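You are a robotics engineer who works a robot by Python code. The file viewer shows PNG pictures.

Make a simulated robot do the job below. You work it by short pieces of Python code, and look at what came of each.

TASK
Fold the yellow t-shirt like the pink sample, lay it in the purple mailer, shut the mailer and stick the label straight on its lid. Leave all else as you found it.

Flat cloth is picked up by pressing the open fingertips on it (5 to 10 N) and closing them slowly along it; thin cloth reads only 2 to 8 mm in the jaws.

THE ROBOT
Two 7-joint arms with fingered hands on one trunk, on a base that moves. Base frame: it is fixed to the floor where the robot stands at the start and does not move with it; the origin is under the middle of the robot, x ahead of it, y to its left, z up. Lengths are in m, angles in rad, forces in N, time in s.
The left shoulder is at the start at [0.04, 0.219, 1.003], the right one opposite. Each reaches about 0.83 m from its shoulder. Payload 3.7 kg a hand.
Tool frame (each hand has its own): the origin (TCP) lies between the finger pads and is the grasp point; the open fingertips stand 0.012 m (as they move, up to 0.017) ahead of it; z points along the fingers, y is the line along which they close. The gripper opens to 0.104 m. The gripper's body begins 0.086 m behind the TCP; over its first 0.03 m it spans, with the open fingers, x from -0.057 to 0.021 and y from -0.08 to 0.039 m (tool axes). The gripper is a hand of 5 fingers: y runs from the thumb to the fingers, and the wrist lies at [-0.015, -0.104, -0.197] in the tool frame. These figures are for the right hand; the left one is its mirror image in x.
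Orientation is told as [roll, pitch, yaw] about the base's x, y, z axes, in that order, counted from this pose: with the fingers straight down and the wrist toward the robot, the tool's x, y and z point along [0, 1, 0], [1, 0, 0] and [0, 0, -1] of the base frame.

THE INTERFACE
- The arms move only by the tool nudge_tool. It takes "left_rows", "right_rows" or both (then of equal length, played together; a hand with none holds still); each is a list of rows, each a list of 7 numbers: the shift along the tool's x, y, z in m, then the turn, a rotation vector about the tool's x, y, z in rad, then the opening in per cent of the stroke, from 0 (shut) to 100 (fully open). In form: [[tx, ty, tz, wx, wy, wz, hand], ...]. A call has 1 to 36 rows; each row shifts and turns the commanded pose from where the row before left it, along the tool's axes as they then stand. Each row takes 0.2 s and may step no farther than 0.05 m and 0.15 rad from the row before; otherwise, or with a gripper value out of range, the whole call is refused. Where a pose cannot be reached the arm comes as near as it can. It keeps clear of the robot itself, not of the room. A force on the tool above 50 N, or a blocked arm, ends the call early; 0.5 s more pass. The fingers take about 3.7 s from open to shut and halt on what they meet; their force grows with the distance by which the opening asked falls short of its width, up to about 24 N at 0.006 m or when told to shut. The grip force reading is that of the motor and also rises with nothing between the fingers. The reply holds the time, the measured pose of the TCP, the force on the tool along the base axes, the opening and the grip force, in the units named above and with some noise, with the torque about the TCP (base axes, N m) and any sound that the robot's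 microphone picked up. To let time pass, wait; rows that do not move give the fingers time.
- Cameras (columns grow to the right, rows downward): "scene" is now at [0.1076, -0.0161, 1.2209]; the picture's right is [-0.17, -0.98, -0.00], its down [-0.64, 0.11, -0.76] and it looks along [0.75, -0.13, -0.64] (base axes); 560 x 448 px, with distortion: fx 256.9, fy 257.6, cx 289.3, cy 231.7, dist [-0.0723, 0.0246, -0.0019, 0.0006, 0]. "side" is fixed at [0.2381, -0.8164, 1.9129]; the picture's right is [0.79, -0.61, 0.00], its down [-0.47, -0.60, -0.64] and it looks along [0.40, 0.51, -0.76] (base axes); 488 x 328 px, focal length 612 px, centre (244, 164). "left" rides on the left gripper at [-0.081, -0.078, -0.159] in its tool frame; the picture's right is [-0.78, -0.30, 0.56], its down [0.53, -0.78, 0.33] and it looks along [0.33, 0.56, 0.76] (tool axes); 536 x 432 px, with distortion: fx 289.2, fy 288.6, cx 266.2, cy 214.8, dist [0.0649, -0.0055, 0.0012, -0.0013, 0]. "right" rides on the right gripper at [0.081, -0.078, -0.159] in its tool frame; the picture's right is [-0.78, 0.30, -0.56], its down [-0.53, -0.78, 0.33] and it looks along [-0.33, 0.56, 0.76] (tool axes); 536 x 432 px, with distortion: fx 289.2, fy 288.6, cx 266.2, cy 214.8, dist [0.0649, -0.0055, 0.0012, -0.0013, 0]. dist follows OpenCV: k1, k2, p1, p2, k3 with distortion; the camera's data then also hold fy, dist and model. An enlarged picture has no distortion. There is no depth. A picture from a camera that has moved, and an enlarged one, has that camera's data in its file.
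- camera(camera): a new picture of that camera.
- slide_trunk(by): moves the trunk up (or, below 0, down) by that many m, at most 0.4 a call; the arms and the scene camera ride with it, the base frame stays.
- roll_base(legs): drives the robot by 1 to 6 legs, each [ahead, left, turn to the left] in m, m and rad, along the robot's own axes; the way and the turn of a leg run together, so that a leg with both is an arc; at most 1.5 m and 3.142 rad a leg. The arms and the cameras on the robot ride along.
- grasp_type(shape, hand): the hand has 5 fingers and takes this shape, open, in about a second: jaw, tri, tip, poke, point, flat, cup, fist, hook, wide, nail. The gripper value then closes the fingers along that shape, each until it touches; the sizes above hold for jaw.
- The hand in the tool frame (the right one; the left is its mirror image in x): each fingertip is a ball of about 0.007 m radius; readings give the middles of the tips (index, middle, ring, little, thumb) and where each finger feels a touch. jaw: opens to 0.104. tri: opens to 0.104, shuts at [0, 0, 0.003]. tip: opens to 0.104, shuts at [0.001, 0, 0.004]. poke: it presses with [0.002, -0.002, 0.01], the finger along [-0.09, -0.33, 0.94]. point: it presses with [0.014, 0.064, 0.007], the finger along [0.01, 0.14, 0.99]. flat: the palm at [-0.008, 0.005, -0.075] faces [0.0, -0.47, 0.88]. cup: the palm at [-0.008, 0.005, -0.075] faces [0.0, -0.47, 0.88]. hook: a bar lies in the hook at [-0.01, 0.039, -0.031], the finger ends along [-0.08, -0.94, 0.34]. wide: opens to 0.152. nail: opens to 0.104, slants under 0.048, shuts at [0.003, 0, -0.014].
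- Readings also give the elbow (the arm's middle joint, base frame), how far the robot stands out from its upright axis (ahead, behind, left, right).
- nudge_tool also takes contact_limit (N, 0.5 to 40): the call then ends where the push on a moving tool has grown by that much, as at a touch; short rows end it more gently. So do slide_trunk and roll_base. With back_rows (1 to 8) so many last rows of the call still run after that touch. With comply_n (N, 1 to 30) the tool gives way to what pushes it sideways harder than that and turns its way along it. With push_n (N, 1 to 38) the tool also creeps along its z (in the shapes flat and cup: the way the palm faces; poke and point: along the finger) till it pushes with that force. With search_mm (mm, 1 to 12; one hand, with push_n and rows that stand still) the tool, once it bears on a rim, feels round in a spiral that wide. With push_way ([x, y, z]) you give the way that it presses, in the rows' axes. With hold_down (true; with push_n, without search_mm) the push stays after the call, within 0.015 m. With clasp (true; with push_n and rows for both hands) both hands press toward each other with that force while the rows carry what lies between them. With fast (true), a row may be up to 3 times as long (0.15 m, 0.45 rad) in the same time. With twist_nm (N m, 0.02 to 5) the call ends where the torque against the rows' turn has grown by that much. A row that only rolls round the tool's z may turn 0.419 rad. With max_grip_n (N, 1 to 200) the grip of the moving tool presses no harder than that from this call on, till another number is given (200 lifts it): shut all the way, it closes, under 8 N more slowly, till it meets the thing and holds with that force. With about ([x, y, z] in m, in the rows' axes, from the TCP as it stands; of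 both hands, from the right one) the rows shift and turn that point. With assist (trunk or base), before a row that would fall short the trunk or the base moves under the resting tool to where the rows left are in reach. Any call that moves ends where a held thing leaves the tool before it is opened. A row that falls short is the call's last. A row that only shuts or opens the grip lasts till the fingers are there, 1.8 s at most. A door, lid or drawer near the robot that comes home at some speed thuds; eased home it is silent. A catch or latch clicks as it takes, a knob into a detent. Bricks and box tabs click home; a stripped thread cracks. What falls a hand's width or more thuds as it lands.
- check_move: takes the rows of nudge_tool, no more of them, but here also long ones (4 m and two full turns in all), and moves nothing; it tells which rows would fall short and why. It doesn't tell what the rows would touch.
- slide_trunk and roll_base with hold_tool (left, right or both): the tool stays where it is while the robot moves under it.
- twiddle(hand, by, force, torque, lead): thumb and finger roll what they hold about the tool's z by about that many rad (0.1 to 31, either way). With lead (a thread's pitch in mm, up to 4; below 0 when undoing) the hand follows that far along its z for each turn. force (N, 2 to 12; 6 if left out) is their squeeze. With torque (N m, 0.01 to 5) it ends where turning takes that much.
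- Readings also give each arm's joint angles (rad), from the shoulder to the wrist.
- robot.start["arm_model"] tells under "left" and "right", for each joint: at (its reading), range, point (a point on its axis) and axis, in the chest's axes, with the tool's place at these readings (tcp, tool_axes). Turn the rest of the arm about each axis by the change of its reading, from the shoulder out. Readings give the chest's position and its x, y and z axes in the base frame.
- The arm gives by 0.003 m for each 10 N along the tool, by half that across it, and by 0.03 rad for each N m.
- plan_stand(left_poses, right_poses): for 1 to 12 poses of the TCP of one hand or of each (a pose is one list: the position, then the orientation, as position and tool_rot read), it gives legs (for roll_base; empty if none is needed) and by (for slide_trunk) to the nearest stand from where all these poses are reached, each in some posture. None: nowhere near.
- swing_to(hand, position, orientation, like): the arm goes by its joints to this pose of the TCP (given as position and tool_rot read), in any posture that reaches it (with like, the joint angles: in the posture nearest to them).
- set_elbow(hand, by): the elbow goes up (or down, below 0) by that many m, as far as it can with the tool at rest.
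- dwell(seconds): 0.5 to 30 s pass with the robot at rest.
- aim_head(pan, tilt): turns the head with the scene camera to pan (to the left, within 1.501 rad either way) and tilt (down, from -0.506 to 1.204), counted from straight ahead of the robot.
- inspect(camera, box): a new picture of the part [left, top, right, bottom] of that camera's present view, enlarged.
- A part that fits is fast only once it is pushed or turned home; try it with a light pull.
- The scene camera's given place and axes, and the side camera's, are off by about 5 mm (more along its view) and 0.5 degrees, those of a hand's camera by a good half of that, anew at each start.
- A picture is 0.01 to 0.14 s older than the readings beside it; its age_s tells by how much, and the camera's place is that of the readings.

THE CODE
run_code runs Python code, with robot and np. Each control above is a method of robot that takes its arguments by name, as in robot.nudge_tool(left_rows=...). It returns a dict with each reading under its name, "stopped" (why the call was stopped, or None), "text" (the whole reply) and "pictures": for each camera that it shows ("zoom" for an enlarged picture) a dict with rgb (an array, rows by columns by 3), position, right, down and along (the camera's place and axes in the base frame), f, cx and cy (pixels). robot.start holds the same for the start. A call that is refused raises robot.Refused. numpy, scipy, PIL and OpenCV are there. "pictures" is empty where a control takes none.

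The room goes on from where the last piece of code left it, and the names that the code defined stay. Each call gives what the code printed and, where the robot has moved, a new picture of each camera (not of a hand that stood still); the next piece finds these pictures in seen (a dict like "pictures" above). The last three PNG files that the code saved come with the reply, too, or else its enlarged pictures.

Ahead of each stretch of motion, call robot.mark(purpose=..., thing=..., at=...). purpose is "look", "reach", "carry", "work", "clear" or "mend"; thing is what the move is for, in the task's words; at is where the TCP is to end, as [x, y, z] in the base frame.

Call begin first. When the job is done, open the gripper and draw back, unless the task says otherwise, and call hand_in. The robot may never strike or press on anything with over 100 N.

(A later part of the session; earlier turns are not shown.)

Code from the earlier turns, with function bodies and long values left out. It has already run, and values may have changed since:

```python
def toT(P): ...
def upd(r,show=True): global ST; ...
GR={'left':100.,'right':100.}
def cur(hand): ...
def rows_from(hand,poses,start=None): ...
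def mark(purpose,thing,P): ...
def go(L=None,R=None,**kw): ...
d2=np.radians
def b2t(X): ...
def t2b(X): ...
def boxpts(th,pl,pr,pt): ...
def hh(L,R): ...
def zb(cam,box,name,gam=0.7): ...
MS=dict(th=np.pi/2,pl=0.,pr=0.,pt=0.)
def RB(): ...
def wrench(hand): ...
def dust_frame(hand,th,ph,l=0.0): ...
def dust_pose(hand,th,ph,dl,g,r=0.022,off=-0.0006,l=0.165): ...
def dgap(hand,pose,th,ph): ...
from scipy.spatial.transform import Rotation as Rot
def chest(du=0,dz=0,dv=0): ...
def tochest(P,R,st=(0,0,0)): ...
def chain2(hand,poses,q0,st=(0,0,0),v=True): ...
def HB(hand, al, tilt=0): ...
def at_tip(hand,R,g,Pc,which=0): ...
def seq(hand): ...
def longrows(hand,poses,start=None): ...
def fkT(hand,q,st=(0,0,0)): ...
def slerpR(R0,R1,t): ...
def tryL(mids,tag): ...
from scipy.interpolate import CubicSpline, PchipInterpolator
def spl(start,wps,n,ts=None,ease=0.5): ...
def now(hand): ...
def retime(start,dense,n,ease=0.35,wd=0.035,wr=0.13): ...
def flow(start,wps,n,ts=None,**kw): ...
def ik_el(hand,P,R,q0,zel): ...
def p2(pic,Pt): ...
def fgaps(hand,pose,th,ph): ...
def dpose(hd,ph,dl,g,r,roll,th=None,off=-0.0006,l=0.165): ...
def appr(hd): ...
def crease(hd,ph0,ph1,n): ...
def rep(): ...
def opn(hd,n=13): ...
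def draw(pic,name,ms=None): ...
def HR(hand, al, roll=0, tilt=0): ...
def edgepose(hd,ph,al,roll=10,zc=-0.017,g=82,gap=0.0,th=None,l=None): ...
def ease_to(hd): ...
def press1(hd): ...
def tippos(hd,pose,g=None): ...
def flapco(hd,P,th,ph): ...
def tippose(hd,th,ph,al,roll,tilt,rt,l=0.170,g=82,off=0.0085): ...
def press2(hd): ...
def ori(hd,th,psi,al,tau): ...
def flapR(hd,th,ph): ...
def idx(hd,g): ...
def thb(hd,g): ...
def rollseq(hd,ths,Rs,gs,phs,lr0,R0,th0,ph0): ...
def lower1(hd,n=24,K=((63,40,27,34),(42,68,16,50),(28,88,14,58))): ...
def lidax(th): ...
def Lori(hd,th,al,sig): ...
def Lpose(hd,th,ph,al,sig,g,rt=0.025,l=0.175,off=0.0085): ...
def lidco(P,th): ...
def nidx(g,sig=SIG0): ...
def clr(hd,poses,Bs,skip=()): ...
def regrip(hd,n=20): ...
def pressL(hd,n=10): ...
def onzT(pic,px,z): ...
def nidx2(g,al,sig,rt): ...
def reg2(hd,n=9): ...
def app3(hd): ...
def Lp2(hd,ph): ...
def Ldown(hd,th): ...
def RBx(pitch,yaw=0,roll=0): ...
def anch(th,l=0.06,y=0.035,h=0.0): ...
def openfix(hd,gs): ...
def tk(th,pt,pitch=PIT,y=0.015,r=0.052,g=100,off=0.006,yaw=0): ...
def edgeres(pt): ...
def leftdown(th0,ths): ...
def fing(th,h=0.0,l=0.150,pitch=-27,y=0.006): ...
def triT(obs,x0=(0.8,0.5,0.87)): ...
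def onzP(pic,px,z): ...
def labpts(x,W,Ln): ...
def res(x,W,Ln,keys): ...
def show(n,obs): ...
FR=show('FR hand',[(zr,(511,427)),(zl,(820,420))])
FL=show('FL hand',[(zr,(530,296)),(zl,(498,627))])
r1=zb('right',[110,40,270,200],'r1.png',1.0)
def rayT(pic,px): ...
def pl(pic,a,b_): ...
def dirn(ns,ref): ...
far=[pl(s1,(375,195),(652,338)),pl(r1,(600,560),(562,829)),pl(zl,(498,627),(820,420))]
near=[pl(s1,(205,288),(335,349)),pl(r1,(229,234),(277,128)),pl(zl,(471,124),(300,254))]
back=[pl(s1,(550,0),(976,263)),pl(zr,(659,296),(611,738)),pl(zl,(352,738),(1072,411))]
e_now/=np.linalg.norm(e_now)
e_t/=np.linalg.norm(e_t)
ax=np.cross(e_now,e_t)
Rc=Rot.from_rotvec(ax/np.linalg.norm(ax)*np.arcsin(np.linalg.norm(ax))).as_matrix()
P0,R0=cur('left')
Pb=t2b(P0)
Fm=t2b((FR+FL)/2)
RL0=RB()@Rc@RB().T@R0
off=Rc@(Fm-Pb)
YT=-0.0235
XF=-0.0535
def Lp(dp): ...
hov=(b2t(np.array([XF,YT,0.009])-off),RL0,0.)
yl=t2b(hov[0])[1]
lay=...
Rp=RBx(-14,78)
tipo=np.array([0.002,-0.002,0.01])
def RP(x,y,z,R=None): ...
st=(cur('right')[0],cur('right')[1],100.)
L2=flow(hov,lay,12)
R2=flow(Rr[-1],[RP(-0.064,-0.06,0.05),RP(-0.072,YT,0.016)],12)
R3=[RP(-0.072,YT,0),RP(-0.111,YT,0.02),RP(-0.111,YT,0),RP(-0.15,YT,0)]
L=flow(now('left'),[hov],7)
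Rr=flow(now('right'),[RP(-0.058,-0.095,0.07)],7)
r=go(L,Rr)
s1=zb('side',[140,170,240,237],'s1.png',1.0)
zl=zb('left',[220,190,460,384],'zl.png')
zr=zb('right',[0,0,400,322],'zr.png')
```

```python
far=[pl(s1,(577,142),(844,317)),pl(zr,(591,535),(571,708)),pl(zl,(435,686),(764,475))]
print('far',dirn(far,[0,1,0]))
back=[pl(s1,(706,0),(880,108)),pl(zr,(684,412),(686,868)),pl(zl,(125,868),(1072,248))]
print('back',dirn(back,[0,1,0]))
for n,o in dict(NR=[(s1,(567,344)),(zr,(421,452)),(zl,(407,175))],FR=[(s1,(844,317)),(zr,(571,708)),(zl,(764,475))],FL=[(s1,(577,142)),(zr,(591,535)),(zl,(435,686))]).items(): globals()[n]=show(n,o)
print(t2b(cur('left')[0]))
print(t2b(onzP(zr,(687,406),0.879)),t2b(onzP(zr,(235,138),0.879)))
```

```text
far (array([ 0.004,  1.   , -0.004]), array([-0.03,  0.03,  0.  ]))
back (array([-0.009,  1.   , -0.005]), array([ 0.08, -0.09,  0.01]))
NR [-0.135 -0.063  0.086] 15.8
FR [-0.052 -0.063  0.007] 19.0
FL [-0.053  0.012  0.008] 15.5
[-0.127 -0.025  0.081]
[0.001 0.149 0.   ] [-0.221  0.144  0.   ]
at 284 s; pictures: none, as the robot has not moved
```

```python
Rz=Rot.from_rotvec([0,0,d2(0.6)]).as_matrix()
yl=-0.0245
lay=[(b2t([-0.1285,yl,0.073]),Rz@Lp(0),0.),(b2t([-0.142,yl,0.055]),Rz@Lp(3),0.),(b2t([-0.1475,yl,0.040]),Rz@Lp(7),0.),(b2t([-0.149,yl,0.027]),Rz@Lp(10),0.)]
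L2=spl(now('left'),lay,13,ts=[0.2,0.52,0.77,1],ease=0.4)
tipo=np.array([0.0023,0.002,0.0103])
R2=spl(now('right'),[RP(-0.063,-0.07,0.055),RP(-0.071,YT-0.004,0.03),RP(-0.072,YT,0.014)],13,ts=[0.45,0.82,1],ease=0.4)
mark('carry','label',lay[-1][0])
r=go(L2,R2)
s1=zb('side',[140,170,240,237],'s1.png',1.0)
zl=zb('left',[220,150,460,344],'zl.png')
zr=zb('right',[60,100,330,318],'zr.png')
```

```text
t=286.7 stopped=None
 left T=[ 0.532 -0.271  0.906] rot=[ 0.157 -0.899  0.075] F=[-0.1, -0.2, 0.1] w=0.0000 g=12.3
 right T=[ 0.612 -0.271  0.903] rot=[ 0.002 -0.248  1.592] F=[-0.2, 0.5, 0.1] w=0.0000 g=0.1
  | left_touch: [[-0.0071, 0.0003, 0.0031], [0.0095, -0.0005, 0.0032], -, -, [0.0005, -0.0014, 0.0038]] | left joints allow a turn about the tool's z of: [5.411, -0.698] | right joints allow a turn about the tool's z of: [2.443, -0.349]
at 287 s; pictures: scene, right, left, side, s1.png, zl.png, zr.png
```

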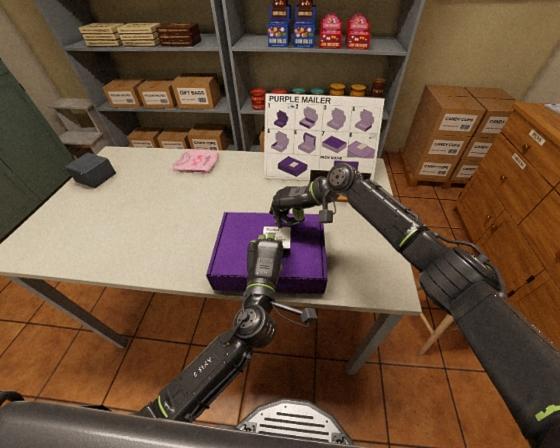

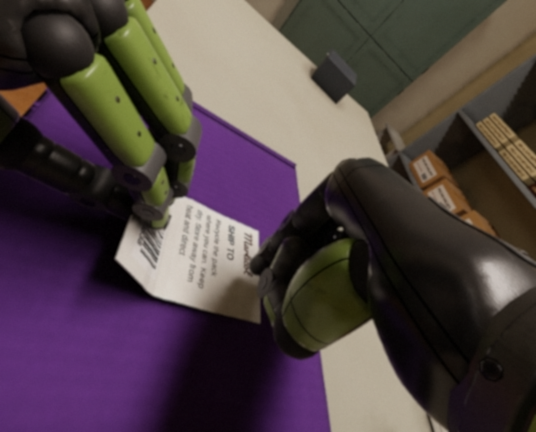

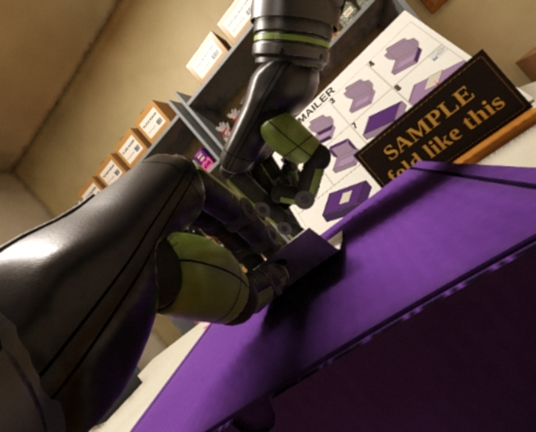

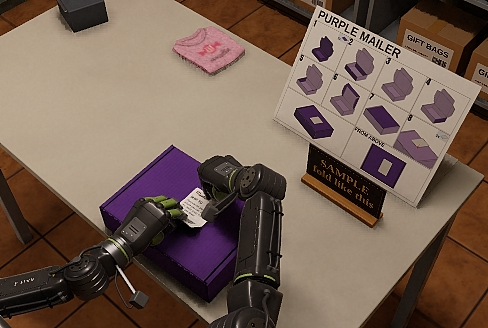

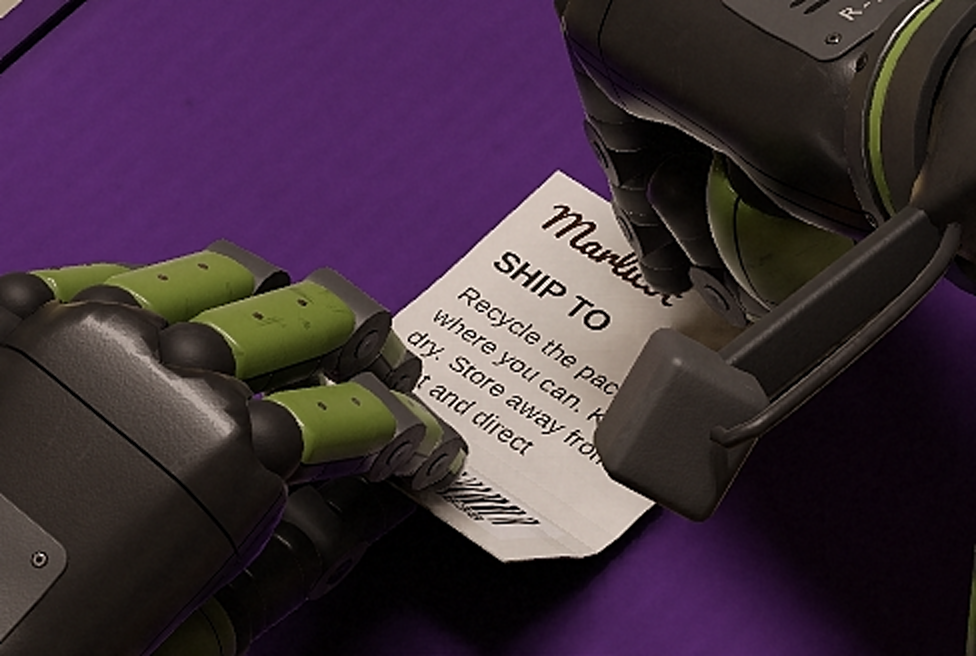

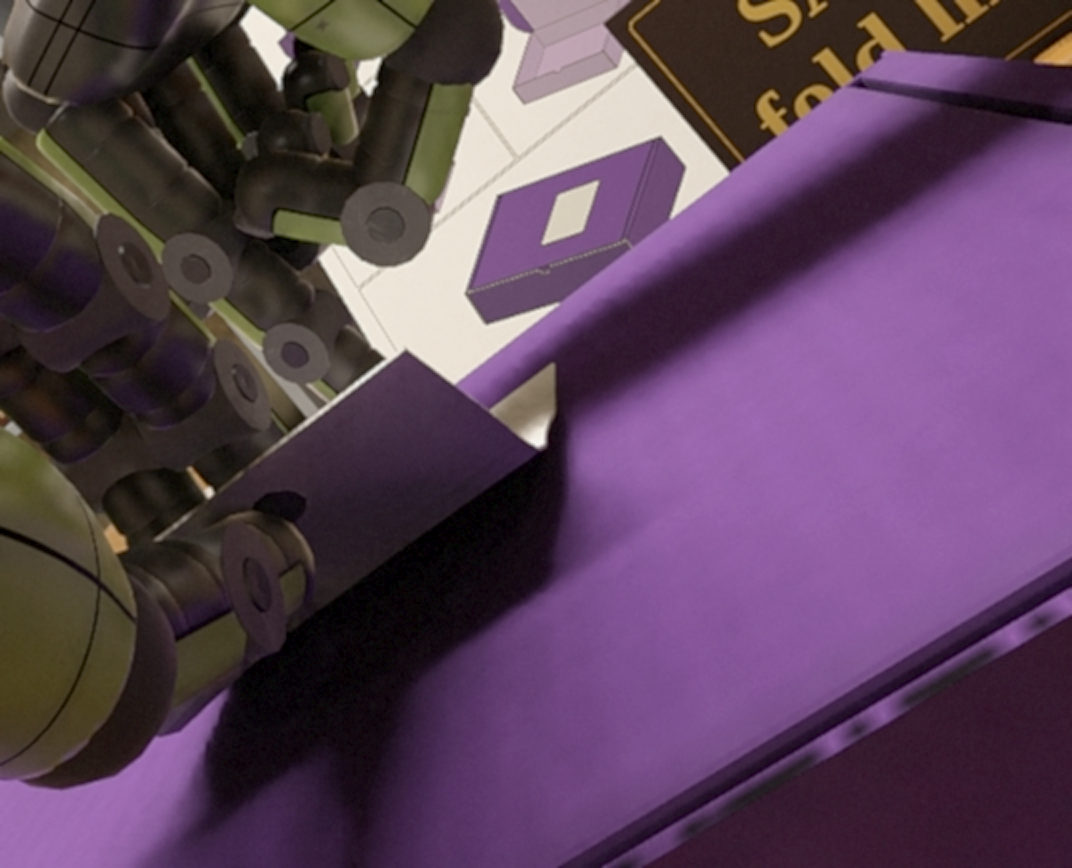

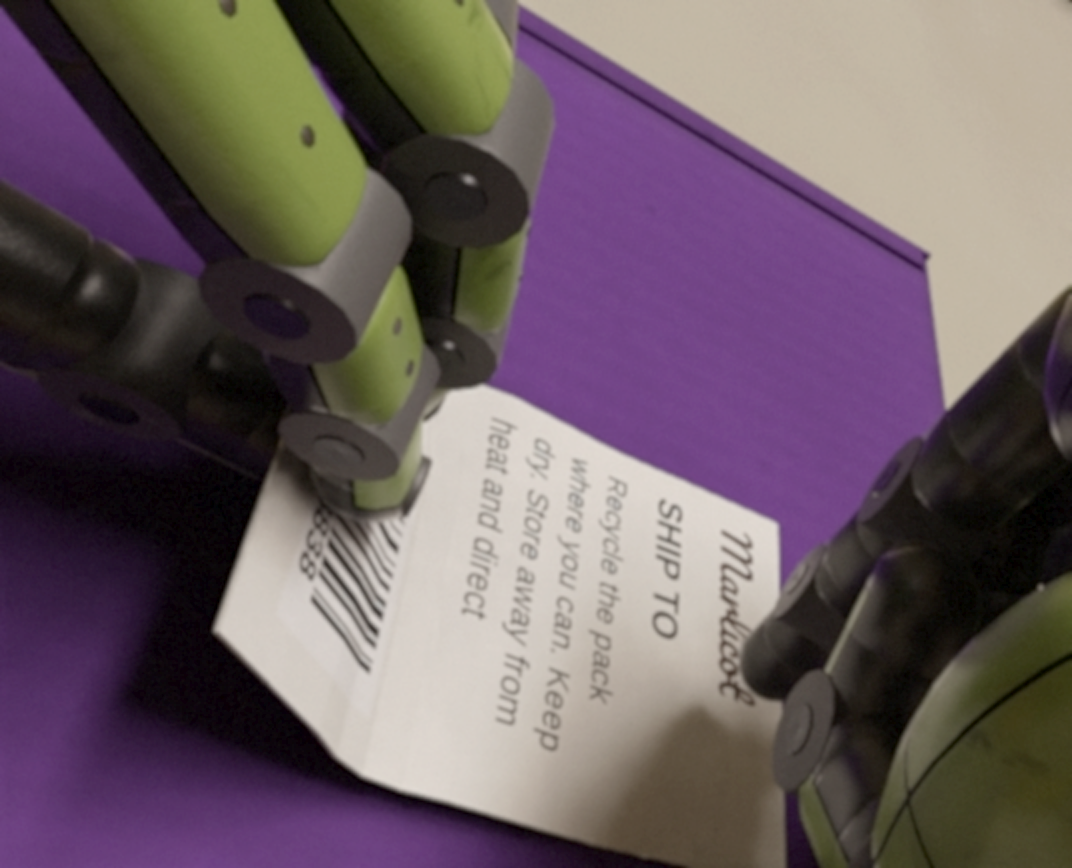

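```python
def B_(pic,px,z=0.0): return t2b(onzP(pic,px,0.879+z))
def ang(pic,a,b_,z=0.0):
    A,B=B_(pic,a,z),B_(pic,b_,z); d=B-A; return np.round(A[:2],4),np.round(B[:2],4),round(float((np.degrees(np.arctan2(d[1],d[0]))+45)%90-45),2)
print('label far zr',ang(zr,(778,522),(786,868),0.001))
print('label left zr',ang(zr,(778,522),(625,455),0.001))
print('box back zr',ang(zr,(927,268),(944,408)))
print('box left zr',ang(zr,(927,255),(520,8)))
print('label left s1',ang(s1,(558,170),(475,247),0.001))
print('label far s1',ang(s1,(558,170),(611,203),0.001))
print('box left s1',ang(s1,(80,0),(0,73)))
```

```text
label far zr (array([-0.055,  0.023]), array([-0.053, -0.05 ]), 1.44)
label left zr (array([-0.055,  0.023]), array([-0.092,  0.023]), 0.12)
box back zr (array([0.001, 0.143]), array([0.001, 0.086]), 0.02)
box left zr (array([0.002, 0.149]), array([-0.134,  0.147]), 1.18)
label left s1 (array([-0.058,  0.011]), array([-0.085,  0.011]), -0.03)
label far s1 (array([-0.058,  0.011]), array([-0.057, -0.004]), 1.47)
box left s1 (array([-0.088,  0.127]), array([-0.114,  0.126]), 2.03)
at 287 s; pictures: none, as the robot has not moved
```

```python
way=[float(x) for x in cur('right')[1].T@np.array([0,0,-1.])]
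mark('work','label',RP(-0.072,YT,0)[0])
r=robot.nudge_tool(right_rows=[[0,0,0,0,0,0,100]]*9,push_n=6,push_way=way,hold_down=True); upd(r)
print(r['text'].split('\n')[0:3]); P,R=cur('right'); print('tip',t2b(P+R@tipo))
zr=zb('right',[60,100,330,318],'zr.png')
```

```text
t=288.6 stopped=None
 left T=[ 0.532 -0.271  0.907] rot=[ 0.159 -0.901  0.075] F=[0.1, -0.1, 0.0] w=0.0000 g=12.2
 right T=[ 0.612 -0.271  0.889] rot=[ 0.002 -0.252  1.592] F=[-0.5, 0.0, 5.4] w=0.0000 g=0.1
  | left_mean force: [-0.04, -0.12, -0.01] | left_touch: [[-0.0076, 0.0015, 0.0033], [0.0105, -0.0014, 0.0032], -, -, [0.0011, -0.0012, 0.0031]] | right_mean force: [-0.01, 0.13, 1.53] | right_touch: [[0.0048, 0.0026, 0.0106], -, -, -, -] | right joints allow a turn about the tool's z of: [2.443, -0.349]
['clock: 288.6', 'left_position: [0.5709, -0.174, 0.9066]', 'left_tool_rot: [0.159, -0.901, 0.075]']
tip [-0.072 -0.023  0.   ]
at 289 s; pictures: scene, right, side, zr.png
```

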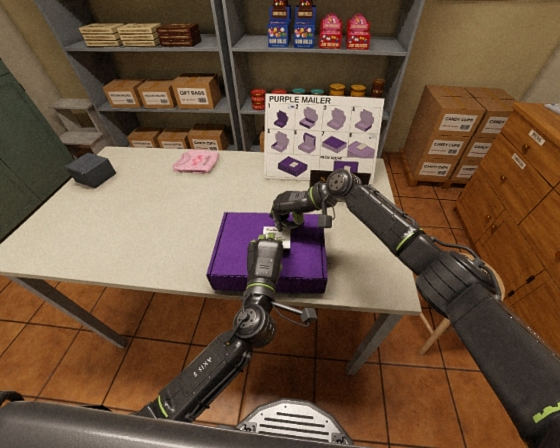

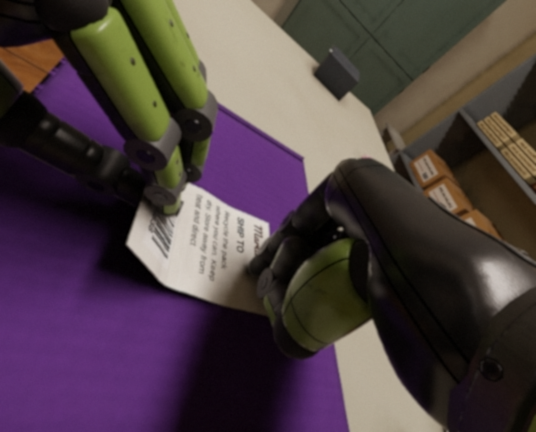

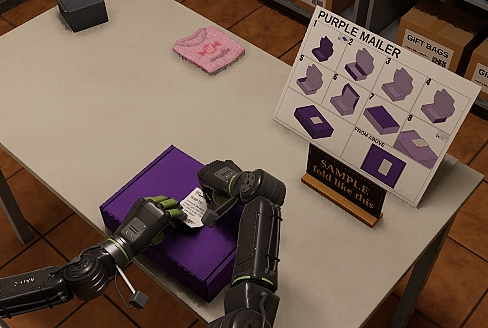

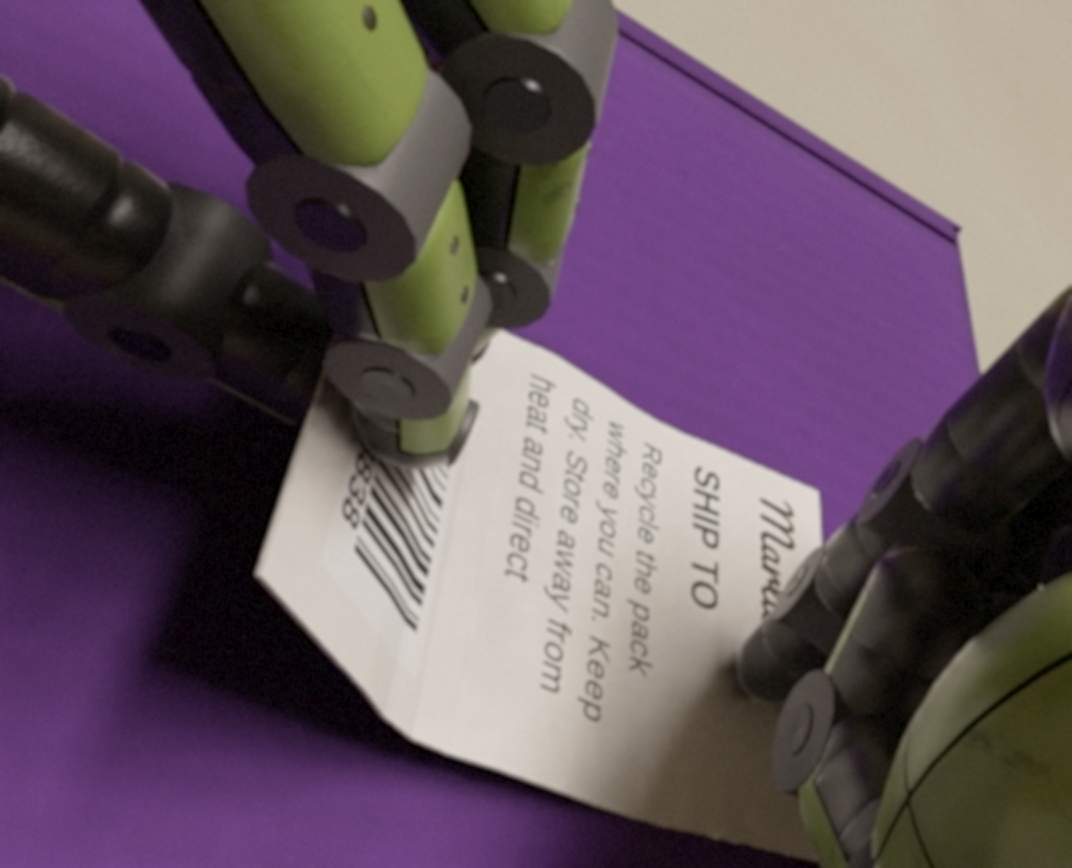

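```python
P,R,_=now('left'); pb=t2b(P)
wp=[(b2t(pb+[-0.001,0,0.0005]),R,10.),(b2t(pb+[-0.008,0,0.002]),R,16.),(b2t(pb+[-0.026,0,0.003]),R,17.),(b2t(pb+[-0.042,0.004,0.008]),R,18.)]
L=spl(now('left'),wp,10,ts=[0.22,0.45,0.75,1],ease=0.1)
clr('left',L,boxpts(**MS))
mark('clear','label',wp[-1][0])
r=go(L,None)
zr=zb('right',[60,100,330,318],'zr.png')
s1=zb('side',[140,170,240,237],'s1.png',1.0)
```

```text
left {'lid': (0.0065, 'thumb tip', 3), 'tuck': (0.0132, 'thumb mid', 7), 'walls': (0.0165, 'thumb mid', 7)}
t=291.7 stopped=None
 left T=[ 0.49  -0.269  0.915] rot=[ 0.157 -0.901  0.075] F=[0.0, 0.2, 0.0] w=0.0185 g=0.1
 right T=[ 0.612 -0.27   0.889] rot=[ 0.004 -0.254  1.592] F=[-0.3, 1.3, 5.9] w=0.0000 g=0.0
  | right_touch: [[0.0048, 0.0026, 0.0113], -, -, -, -] | left joints allow a turn about the tool's z of: [5.236, -0.698]
at 292 s; pictures: scene, left, side, zr.png, s1.png
```

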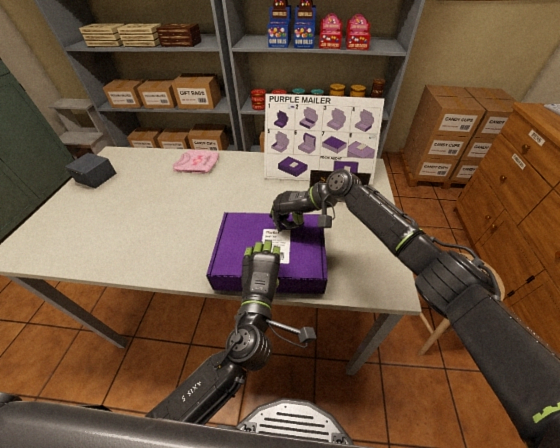

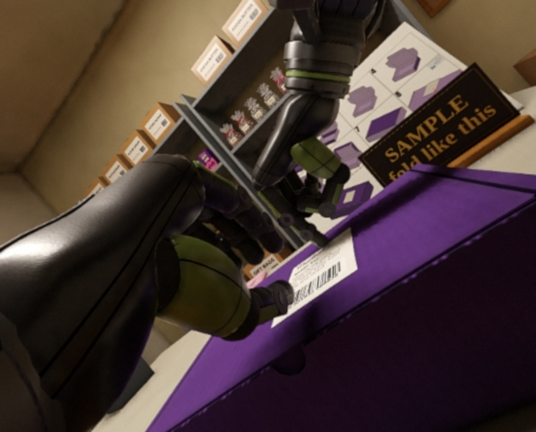

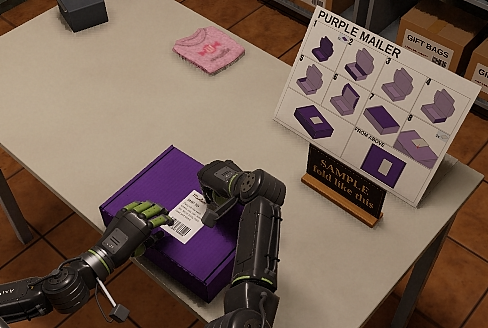

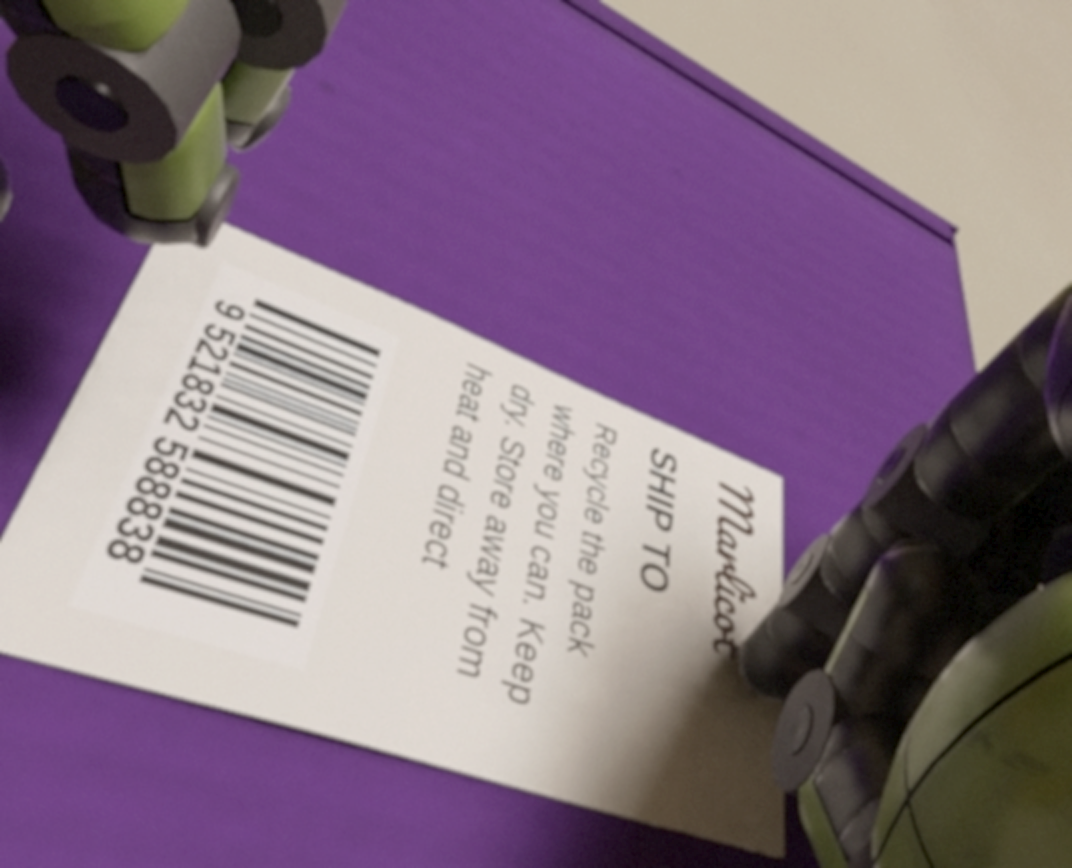

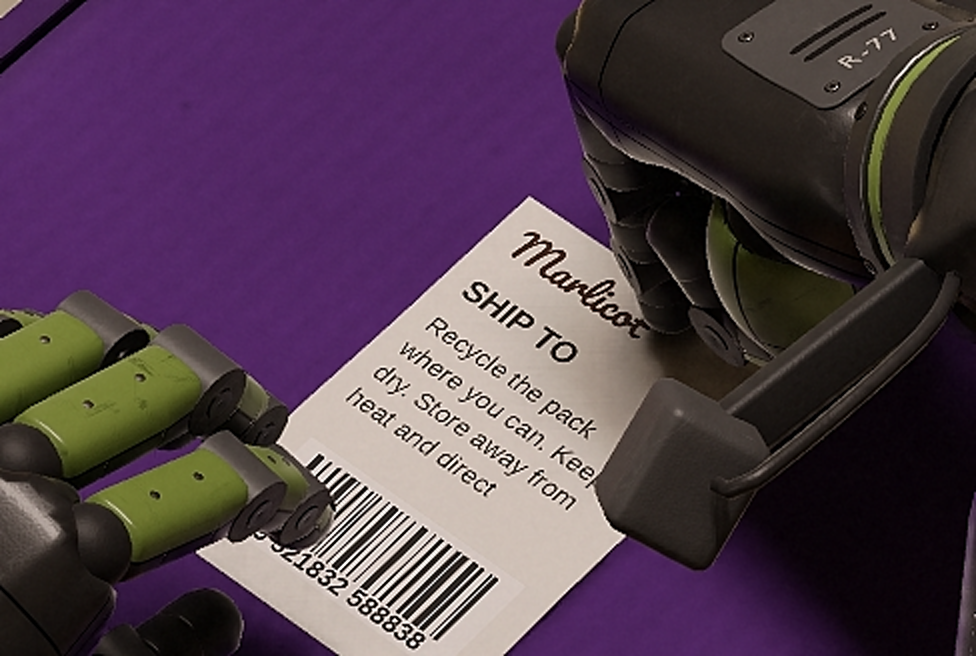

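```python
print('label far zr',ang(zr,(783,476),(785,856),0.001))
print('label left zr',ang(zr,(783,476),(226,224),0.001))
print('label right zr',ang(zr,(785,856),(0,652),0.001))
print('label near zr',ang(zr,(152,244),(0,538),0.001))
print('box back zr',ang(zr,(953,243),(975,365)))
print('box left zr',ang(zr,(957,230),(598,0)))
print('label left s1',ang(s1,(529,196),(290,414),0.001))
print('label right s1',ang(s1,(624,538),(506,656),0.001))
print('label near s1',ang(s1,(197,552),(340,656),0.001))
c=zb('scene',[195,195,340,311],'c.png',0.8)
zl=zb('left',[240,200,400,330],'zl.png')
```

```text
label far zr (array([-0.064,  0.023]), array([-0.064, -0.054]), -0.08)
label left zr (array([-0.064,  0.023]), array([-0.171,  0.021]), 0.74)
label right zr (array([-0.064, -0.054]), array([-0.173, -0.055]), 0.48)
label near zr (array([-0.179,  0.011]), array([-0.178, -0.041]), 0.37)
box back zr (array([-0.001,  0.141]), array([0.   , 0.092]), 1.56)
box left zr (array([0.002, 0.149]), array([-0.119,  0.148]), 0.61)
label left s1 (array([-0.067,  0.011]), array([-0.142,  0.012]), -0.53)
label right s1 (array([-0.122, -0.064]), array([-0.159, -0.065]), 0.48)
label near s1 (array([-0.18 ,  0.003]), array([-0.18 , -0.038]), -0.43)
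at 292 s; pictures: c.png, zl.png
```

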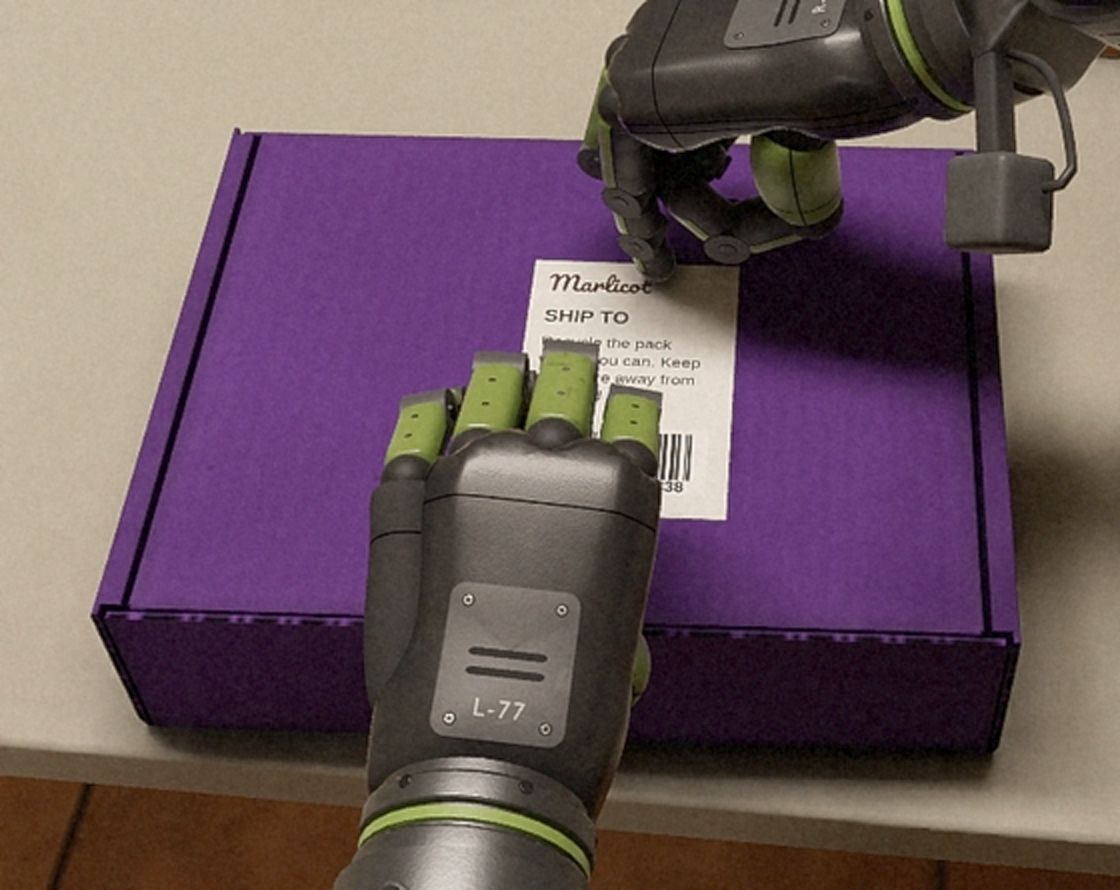

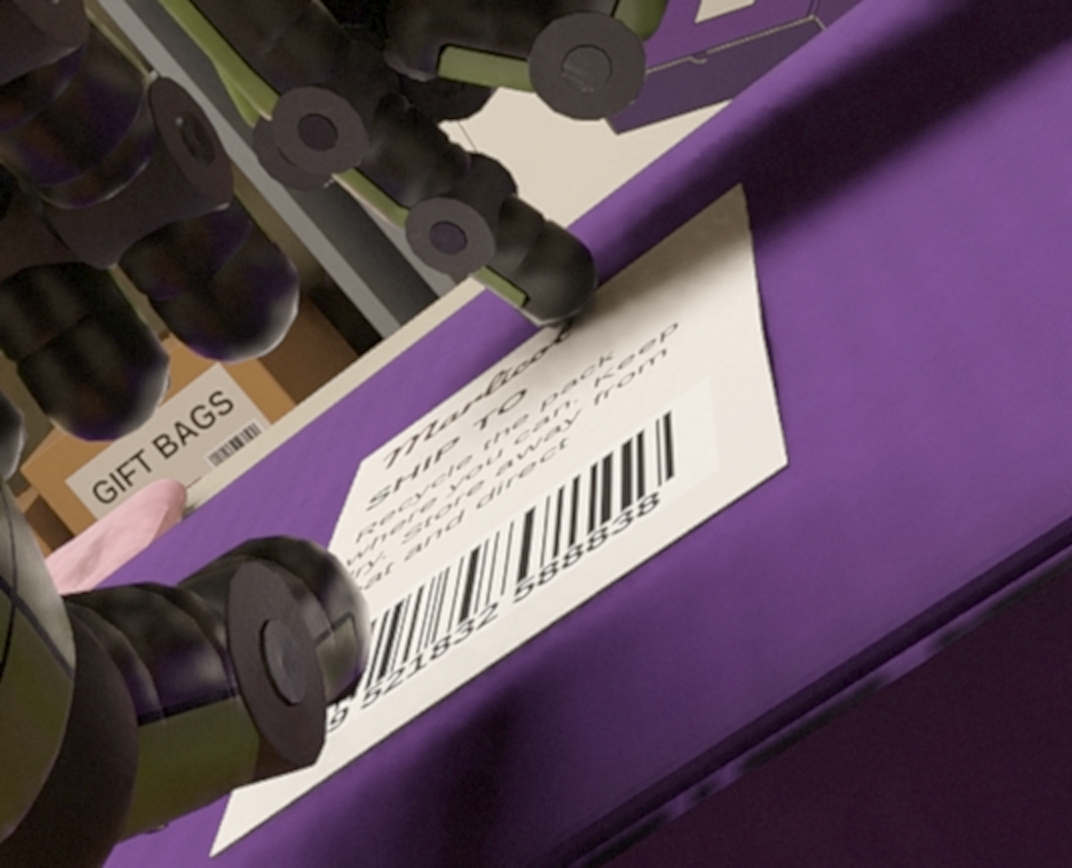

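```python
P,R=cur('right'); way=[float(x) for x in R.T@np.array([0,0,-1.])]
d=R.T@RB()@np.array([0.009,0,0])/5
mark('mend','label',P+RB()@np.array([0.009,0,0]))
r=robot.nudge_tool(right_rows=[[*map(float,d),0,0,0,100]]*5+[[0,0,0,0,0,0,100]]*2,push_n=7,push_way=way,hold_down=True); upd(r)
P,R=cur('right'); print('tip',t2b(P+R@tipo))
c=zb('scene',[195,195,340,311],'c.png',0.8)
zr=zb('right',[60,100,330,318],'zr.png')
```

```text
t=293.3 stopped=None
 left T=[ 0.49  -0.269  0.915] rot=[ 0.157 -0.901  0.075] F=[0.2, 0.2, 0.0] w=0.0185 g=0.1
 right T=[ 0.62  -0.269  0.888] rot=[ 0.004 -0.254  1.594] F=[-2.3, 1.7, 6.7] w=0.0000 g=0.1
  | left_mean force: [0.11, 0.2, 0.01] | right_mean force: [-1.93, 1.83, 6.33] | right_touch: [[0.0076, -0.0074, 0.0083], -, -, -, -] | right joints allow a turn about the tool's z of: [2.443, -0.175]
tip [-0.063 -0.021 -0.   ]
at 293 s; pictures: scene, right, side, c.png, zr.png
```

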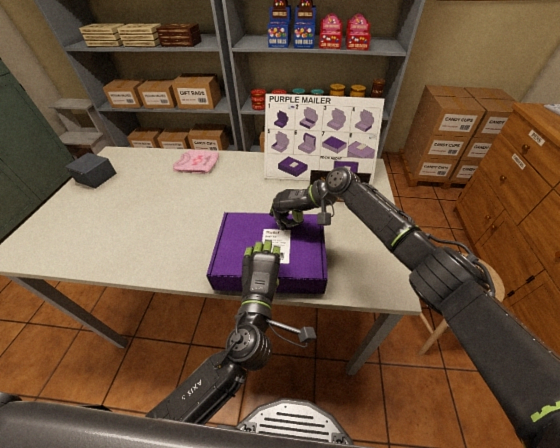

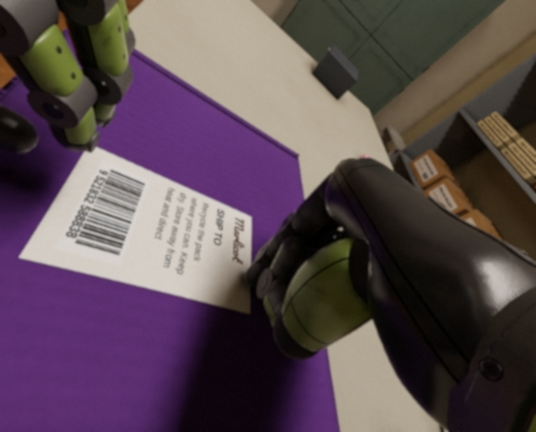

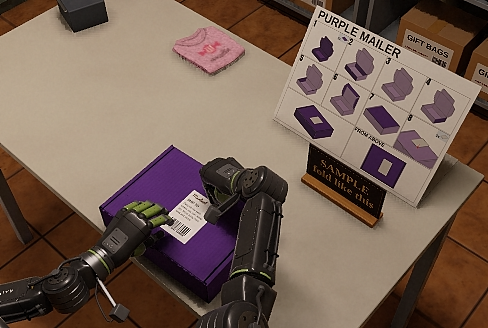

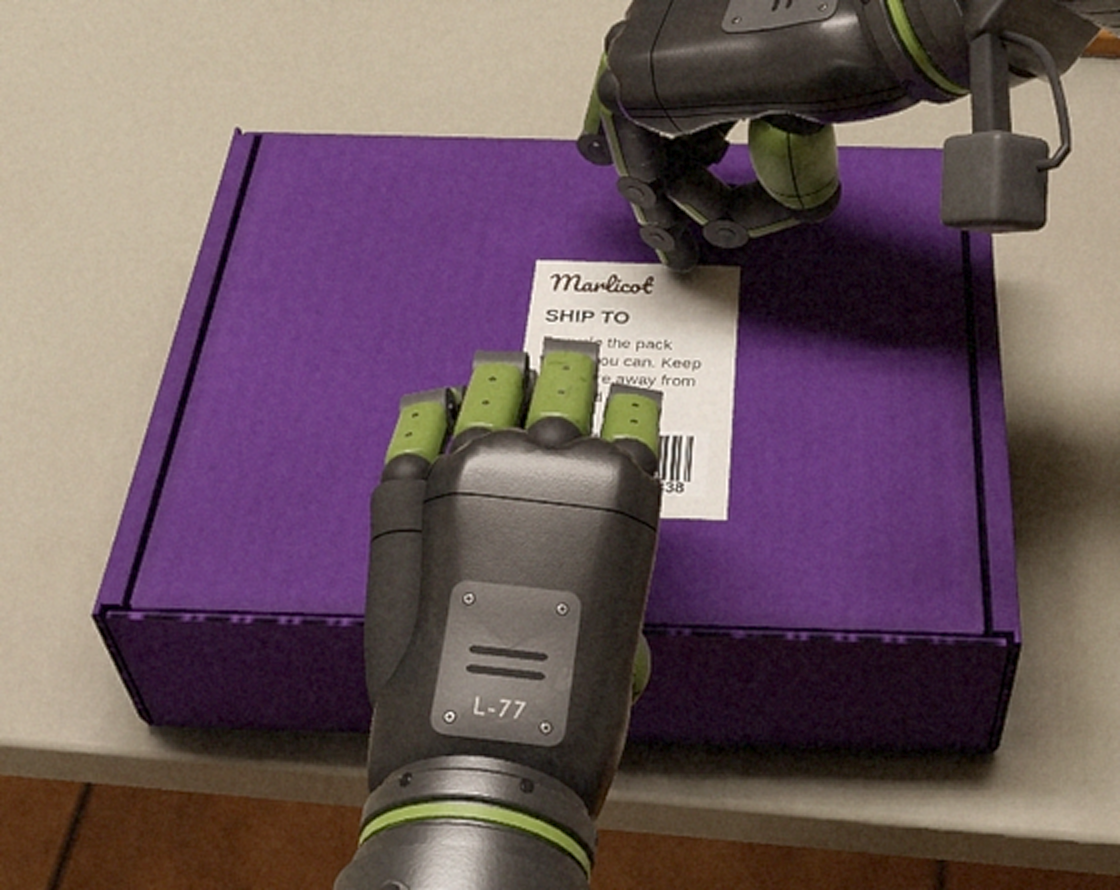

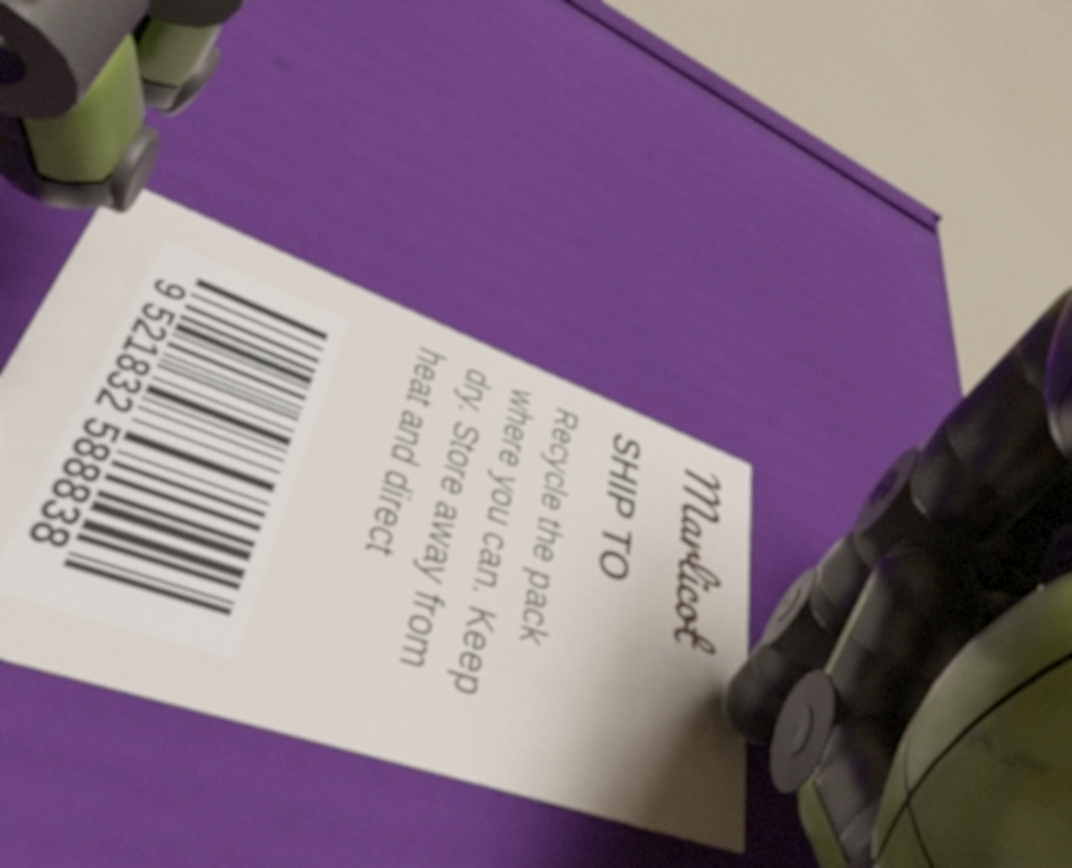

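```python
RLs=RBx(-42)
th=thb('left',18)
def LP(x,y,z): return (b2t([x,y,z+0.007])-RLs@th,RLs,18.)
P,R,_=now('left')
L=flow(now('left'),[(b2t([-0.19,0.03,0.045]),slerpR(R,RLs,0.5),18.),LP(-0.188,0.095,0.022),LP(-0.188,0.102,0.008)],8)
clr('left',L+[LP(-0.188,0.102,0.0)],boxpts(**MS))
# rubbing path of the right fingertip
Pr,Rr0=cur('right'); tc=np.array([0.0076,-0.0074,0.0083]); c0=t2b(Pr+Rr0@tc); print(c0)
pts=np.array([c0[:2],(-0.085,-0.040),(-0.12,-0.040),(-0.155,-0.040),(-0.168,-0.036),(-0.170,-0.026),(-0.160,-0.0165),(-0.12,-0.0155),(-0.084,-0.0145),(-0.074,-0.005),(-0.076,0.005),(-0.088,0.009),(-0.125,0.009),(-0.169,0.009)])
sL=np.r_[0,np.cumsum(np.linalg.norm(np.diff(pts,axis=0),axis=1))]; print(sL[-1])
f=PchipInterpolator(sL,pts); W=f(np.arange(1,35)/34*sL[-1])
Rw=[(b2t([x,y,c0[2]])-Rr0@tc,Rr0,100.) for x,y in W]
hh([LP(-0.188,0.102,0)]*len(Rw),[(p[0],p[1],0.) for p in Rw])
print(robot.check_move(left_rows=rows_from('left',L))['text'].split('\n')[0])
print(robot.check_move(right_rows=rows_from('right',Rw))['text'].split('\n')[0])
print([ (j.get('range')) for j in robot.start['arm_model']['right']['joints']] if 'joints' in robot.start['arm_model']['right'] else robot.start['arm_model']['right'].keys())
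print([l for l in r['text'].split('\n') if 'joint' in l or 'fingertips' in l])
```

```text
left {'lid': (-0.0016, 'thumb tip', 8), 'Lflap': (0.0236, 'ring tip', 8), 'tuck': (0.0089, 'thumb tip', 8), 'walls': (0.0126, 'thumb mid', 8)}
[-0.071 -0.029 -0.001]
0.31908024125279455
hand-hand (np.float64(0.047), 'index mid', 'index mid')
every row is in reach
every row is in reach
dict_keys(['at', 'range', 'point', 'axis', 'slides', 'tcp', 'tool_axes'])
['left_fingertips: [[-0.0061, 0.0164, 0.0038], [0.0106, 0.0167, 0.0047], [0.0268, 0.0175, 0.0], [0.0424, 0.0199, -0.012], [-0.0006, -0.0164, 0.0027]]', 'left_joint angles: [-0.136, 0.243, -0.679, 2.08, -1.194, -0.803, 1.107]', 'right_fingertips: [[0.0041, -0.0072, -0.0015], [-0.0097, -0.0025, -0.0471], [-0.0253, -0.0075, -0.0546], [-0.0368, -0.0077, -0.0618], [0.006, -0.0026, -0.041]]', 'right_joint angles: [1.066, 0.049, -1.002, 0.803, 1.595, -1.0, -1.047]', "right joints allow a turn about the tool's z of: [2.443, -0.175]"]
at 293 s; pictures: scene, side
```

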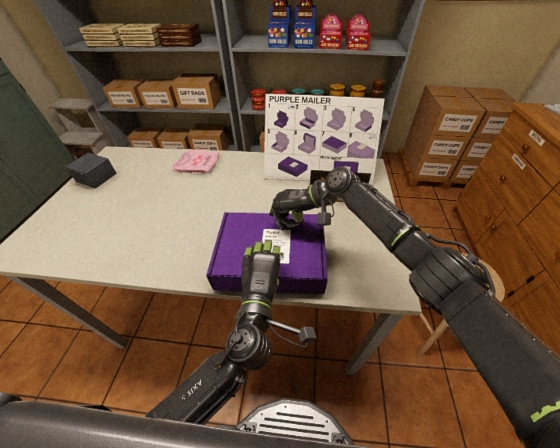

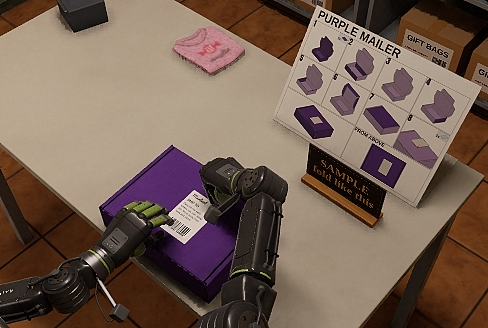

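```python
mark('reach','purple mailer (steady it)',LP(-0.188,0.102,0)[0])
r=go(L,None)
wl=[float(x) for x in cur('left')[1].T@np.array([0,0,-1.])]
r=robot.nudge_tool(left_rows=[[0,0,0,0,0,0,18]]*7,push_n=6,push_way=wl,hold_down=True); upd(r)
P,R=cur('left'); print('thumb',t2b(P+R@th))
Fr=wrench('right') if False else None
way=[float(x) for x in cur('right')[1].T@np.array([0,0,-1.])]
def wipe_rows(Wxy,start):
    R=cur('right')[1]; K=np.vstack([start,Wxy]); D=np.diff(K,axis=0)
    return [[*map(float,R.T@RB()@np.array([a,b_,0])),0,0,0,100] for a,b_ in D]
mark('work','label',Rw[10][0])
r=robot.nudge_tool(right_rows=wipe_rows(W[:11],c0[:2]),push_n=5,push_way=way,hold_down=True); upd(r)
print([l for l in r['text'].split('\n') if 'fingertips' in l]); print(W[10],t2b(cur('right')[0]+cur('right')[1]@tc))
c=zb('scene',[195,195,340,311],'c.png',0.8)
```

```text
t=295.4 stopped=None
 left T=[ 0.496 -0.147  0.907] rot=[-0.002 -0.729  0.234] F=[0.0, 0.0, 0.0] w=0.0185 g=0.1
 right T=[ 0.621 -0.268  0.888] rot=[ 0.004 -0.252  1.594] F=[-1.0, 1.2, 6.6] w=0.0000 g=0.0
  | right_touch: [[0.0064, -0.0068, 0.0076], -, -, -, -] | left joints allow a turn about the tool's z of: [5.411, -1.047]
t=297.4 stopped=None
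 left T=[ 0.497 -0.147  0.893] rot=[ 0.    -0.731  0.234] F=[0.0, 0.1, 3.4] w=0.0198 g=0.1
 right T=[ 0.621 -0.27   0.886] rot=[ 0.004 -0.252  1.592] F=[-0.6, -2.0, 7.3] w=0.0000 g=0.1
  | left_mean force: [-0.23, -0.06, 1.1] | left_touch: [-, -, -, -, [-0.004, -0.0176, 0.0121]] | right_mean force: [-0.9, -1.66, 6.33] | right_touch: [[0.0049, 0.0009, 0.0095], -, -, -, -] | left joints allow a turn about the tool's z of: [5.411, -0.873]
thumb [-0.188  0.102  0.001]
t=300.1 stopped=None
 left T=[ 0.496 -0.148  0.897] rot=[ 0.002 -0.731  0.232] F=[-2.4, 1.7, 7.1] w=0.0195 g=0.0
 right T=[ 0.526 -0.284  0.886] rot=[-0.002 -0.251  1.588] F=[4.9, -2.5, 6.1] w=0.0000 g=0.1
  | left_touch: [-, -, -, -, [-0.005, -0.0211, 0.0126]] | right_touch: [[0.0046, 0.0047, 0.0102], -, -, -, -] | right joints allow a turn about the tool's z of: [2.269, -1.571]
['left_fingertips: [[-0.0061, 0.0164, 0.0038], [0.0106, 0.0167, 0.0047], [0.0268, 0.0175, 0.0], [0.0424, 0.0199, -0.012], [-0.0002, -0.0176, 0.0034]]', 'right_fingertips: [[0.002, 0.001, 0.0028], [-0.0097, -0.0025, -0.0471], [-0.0253, -0.0075, -0.0546], [-0.0368, -0.0077, -0.0618], [0.006, -0.0026, -0.041]]']
[-0.169 -0.035] [-0.165 -0.039 -0.002]
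at 300 s; pictures: scene, right, left, side, c.png
```

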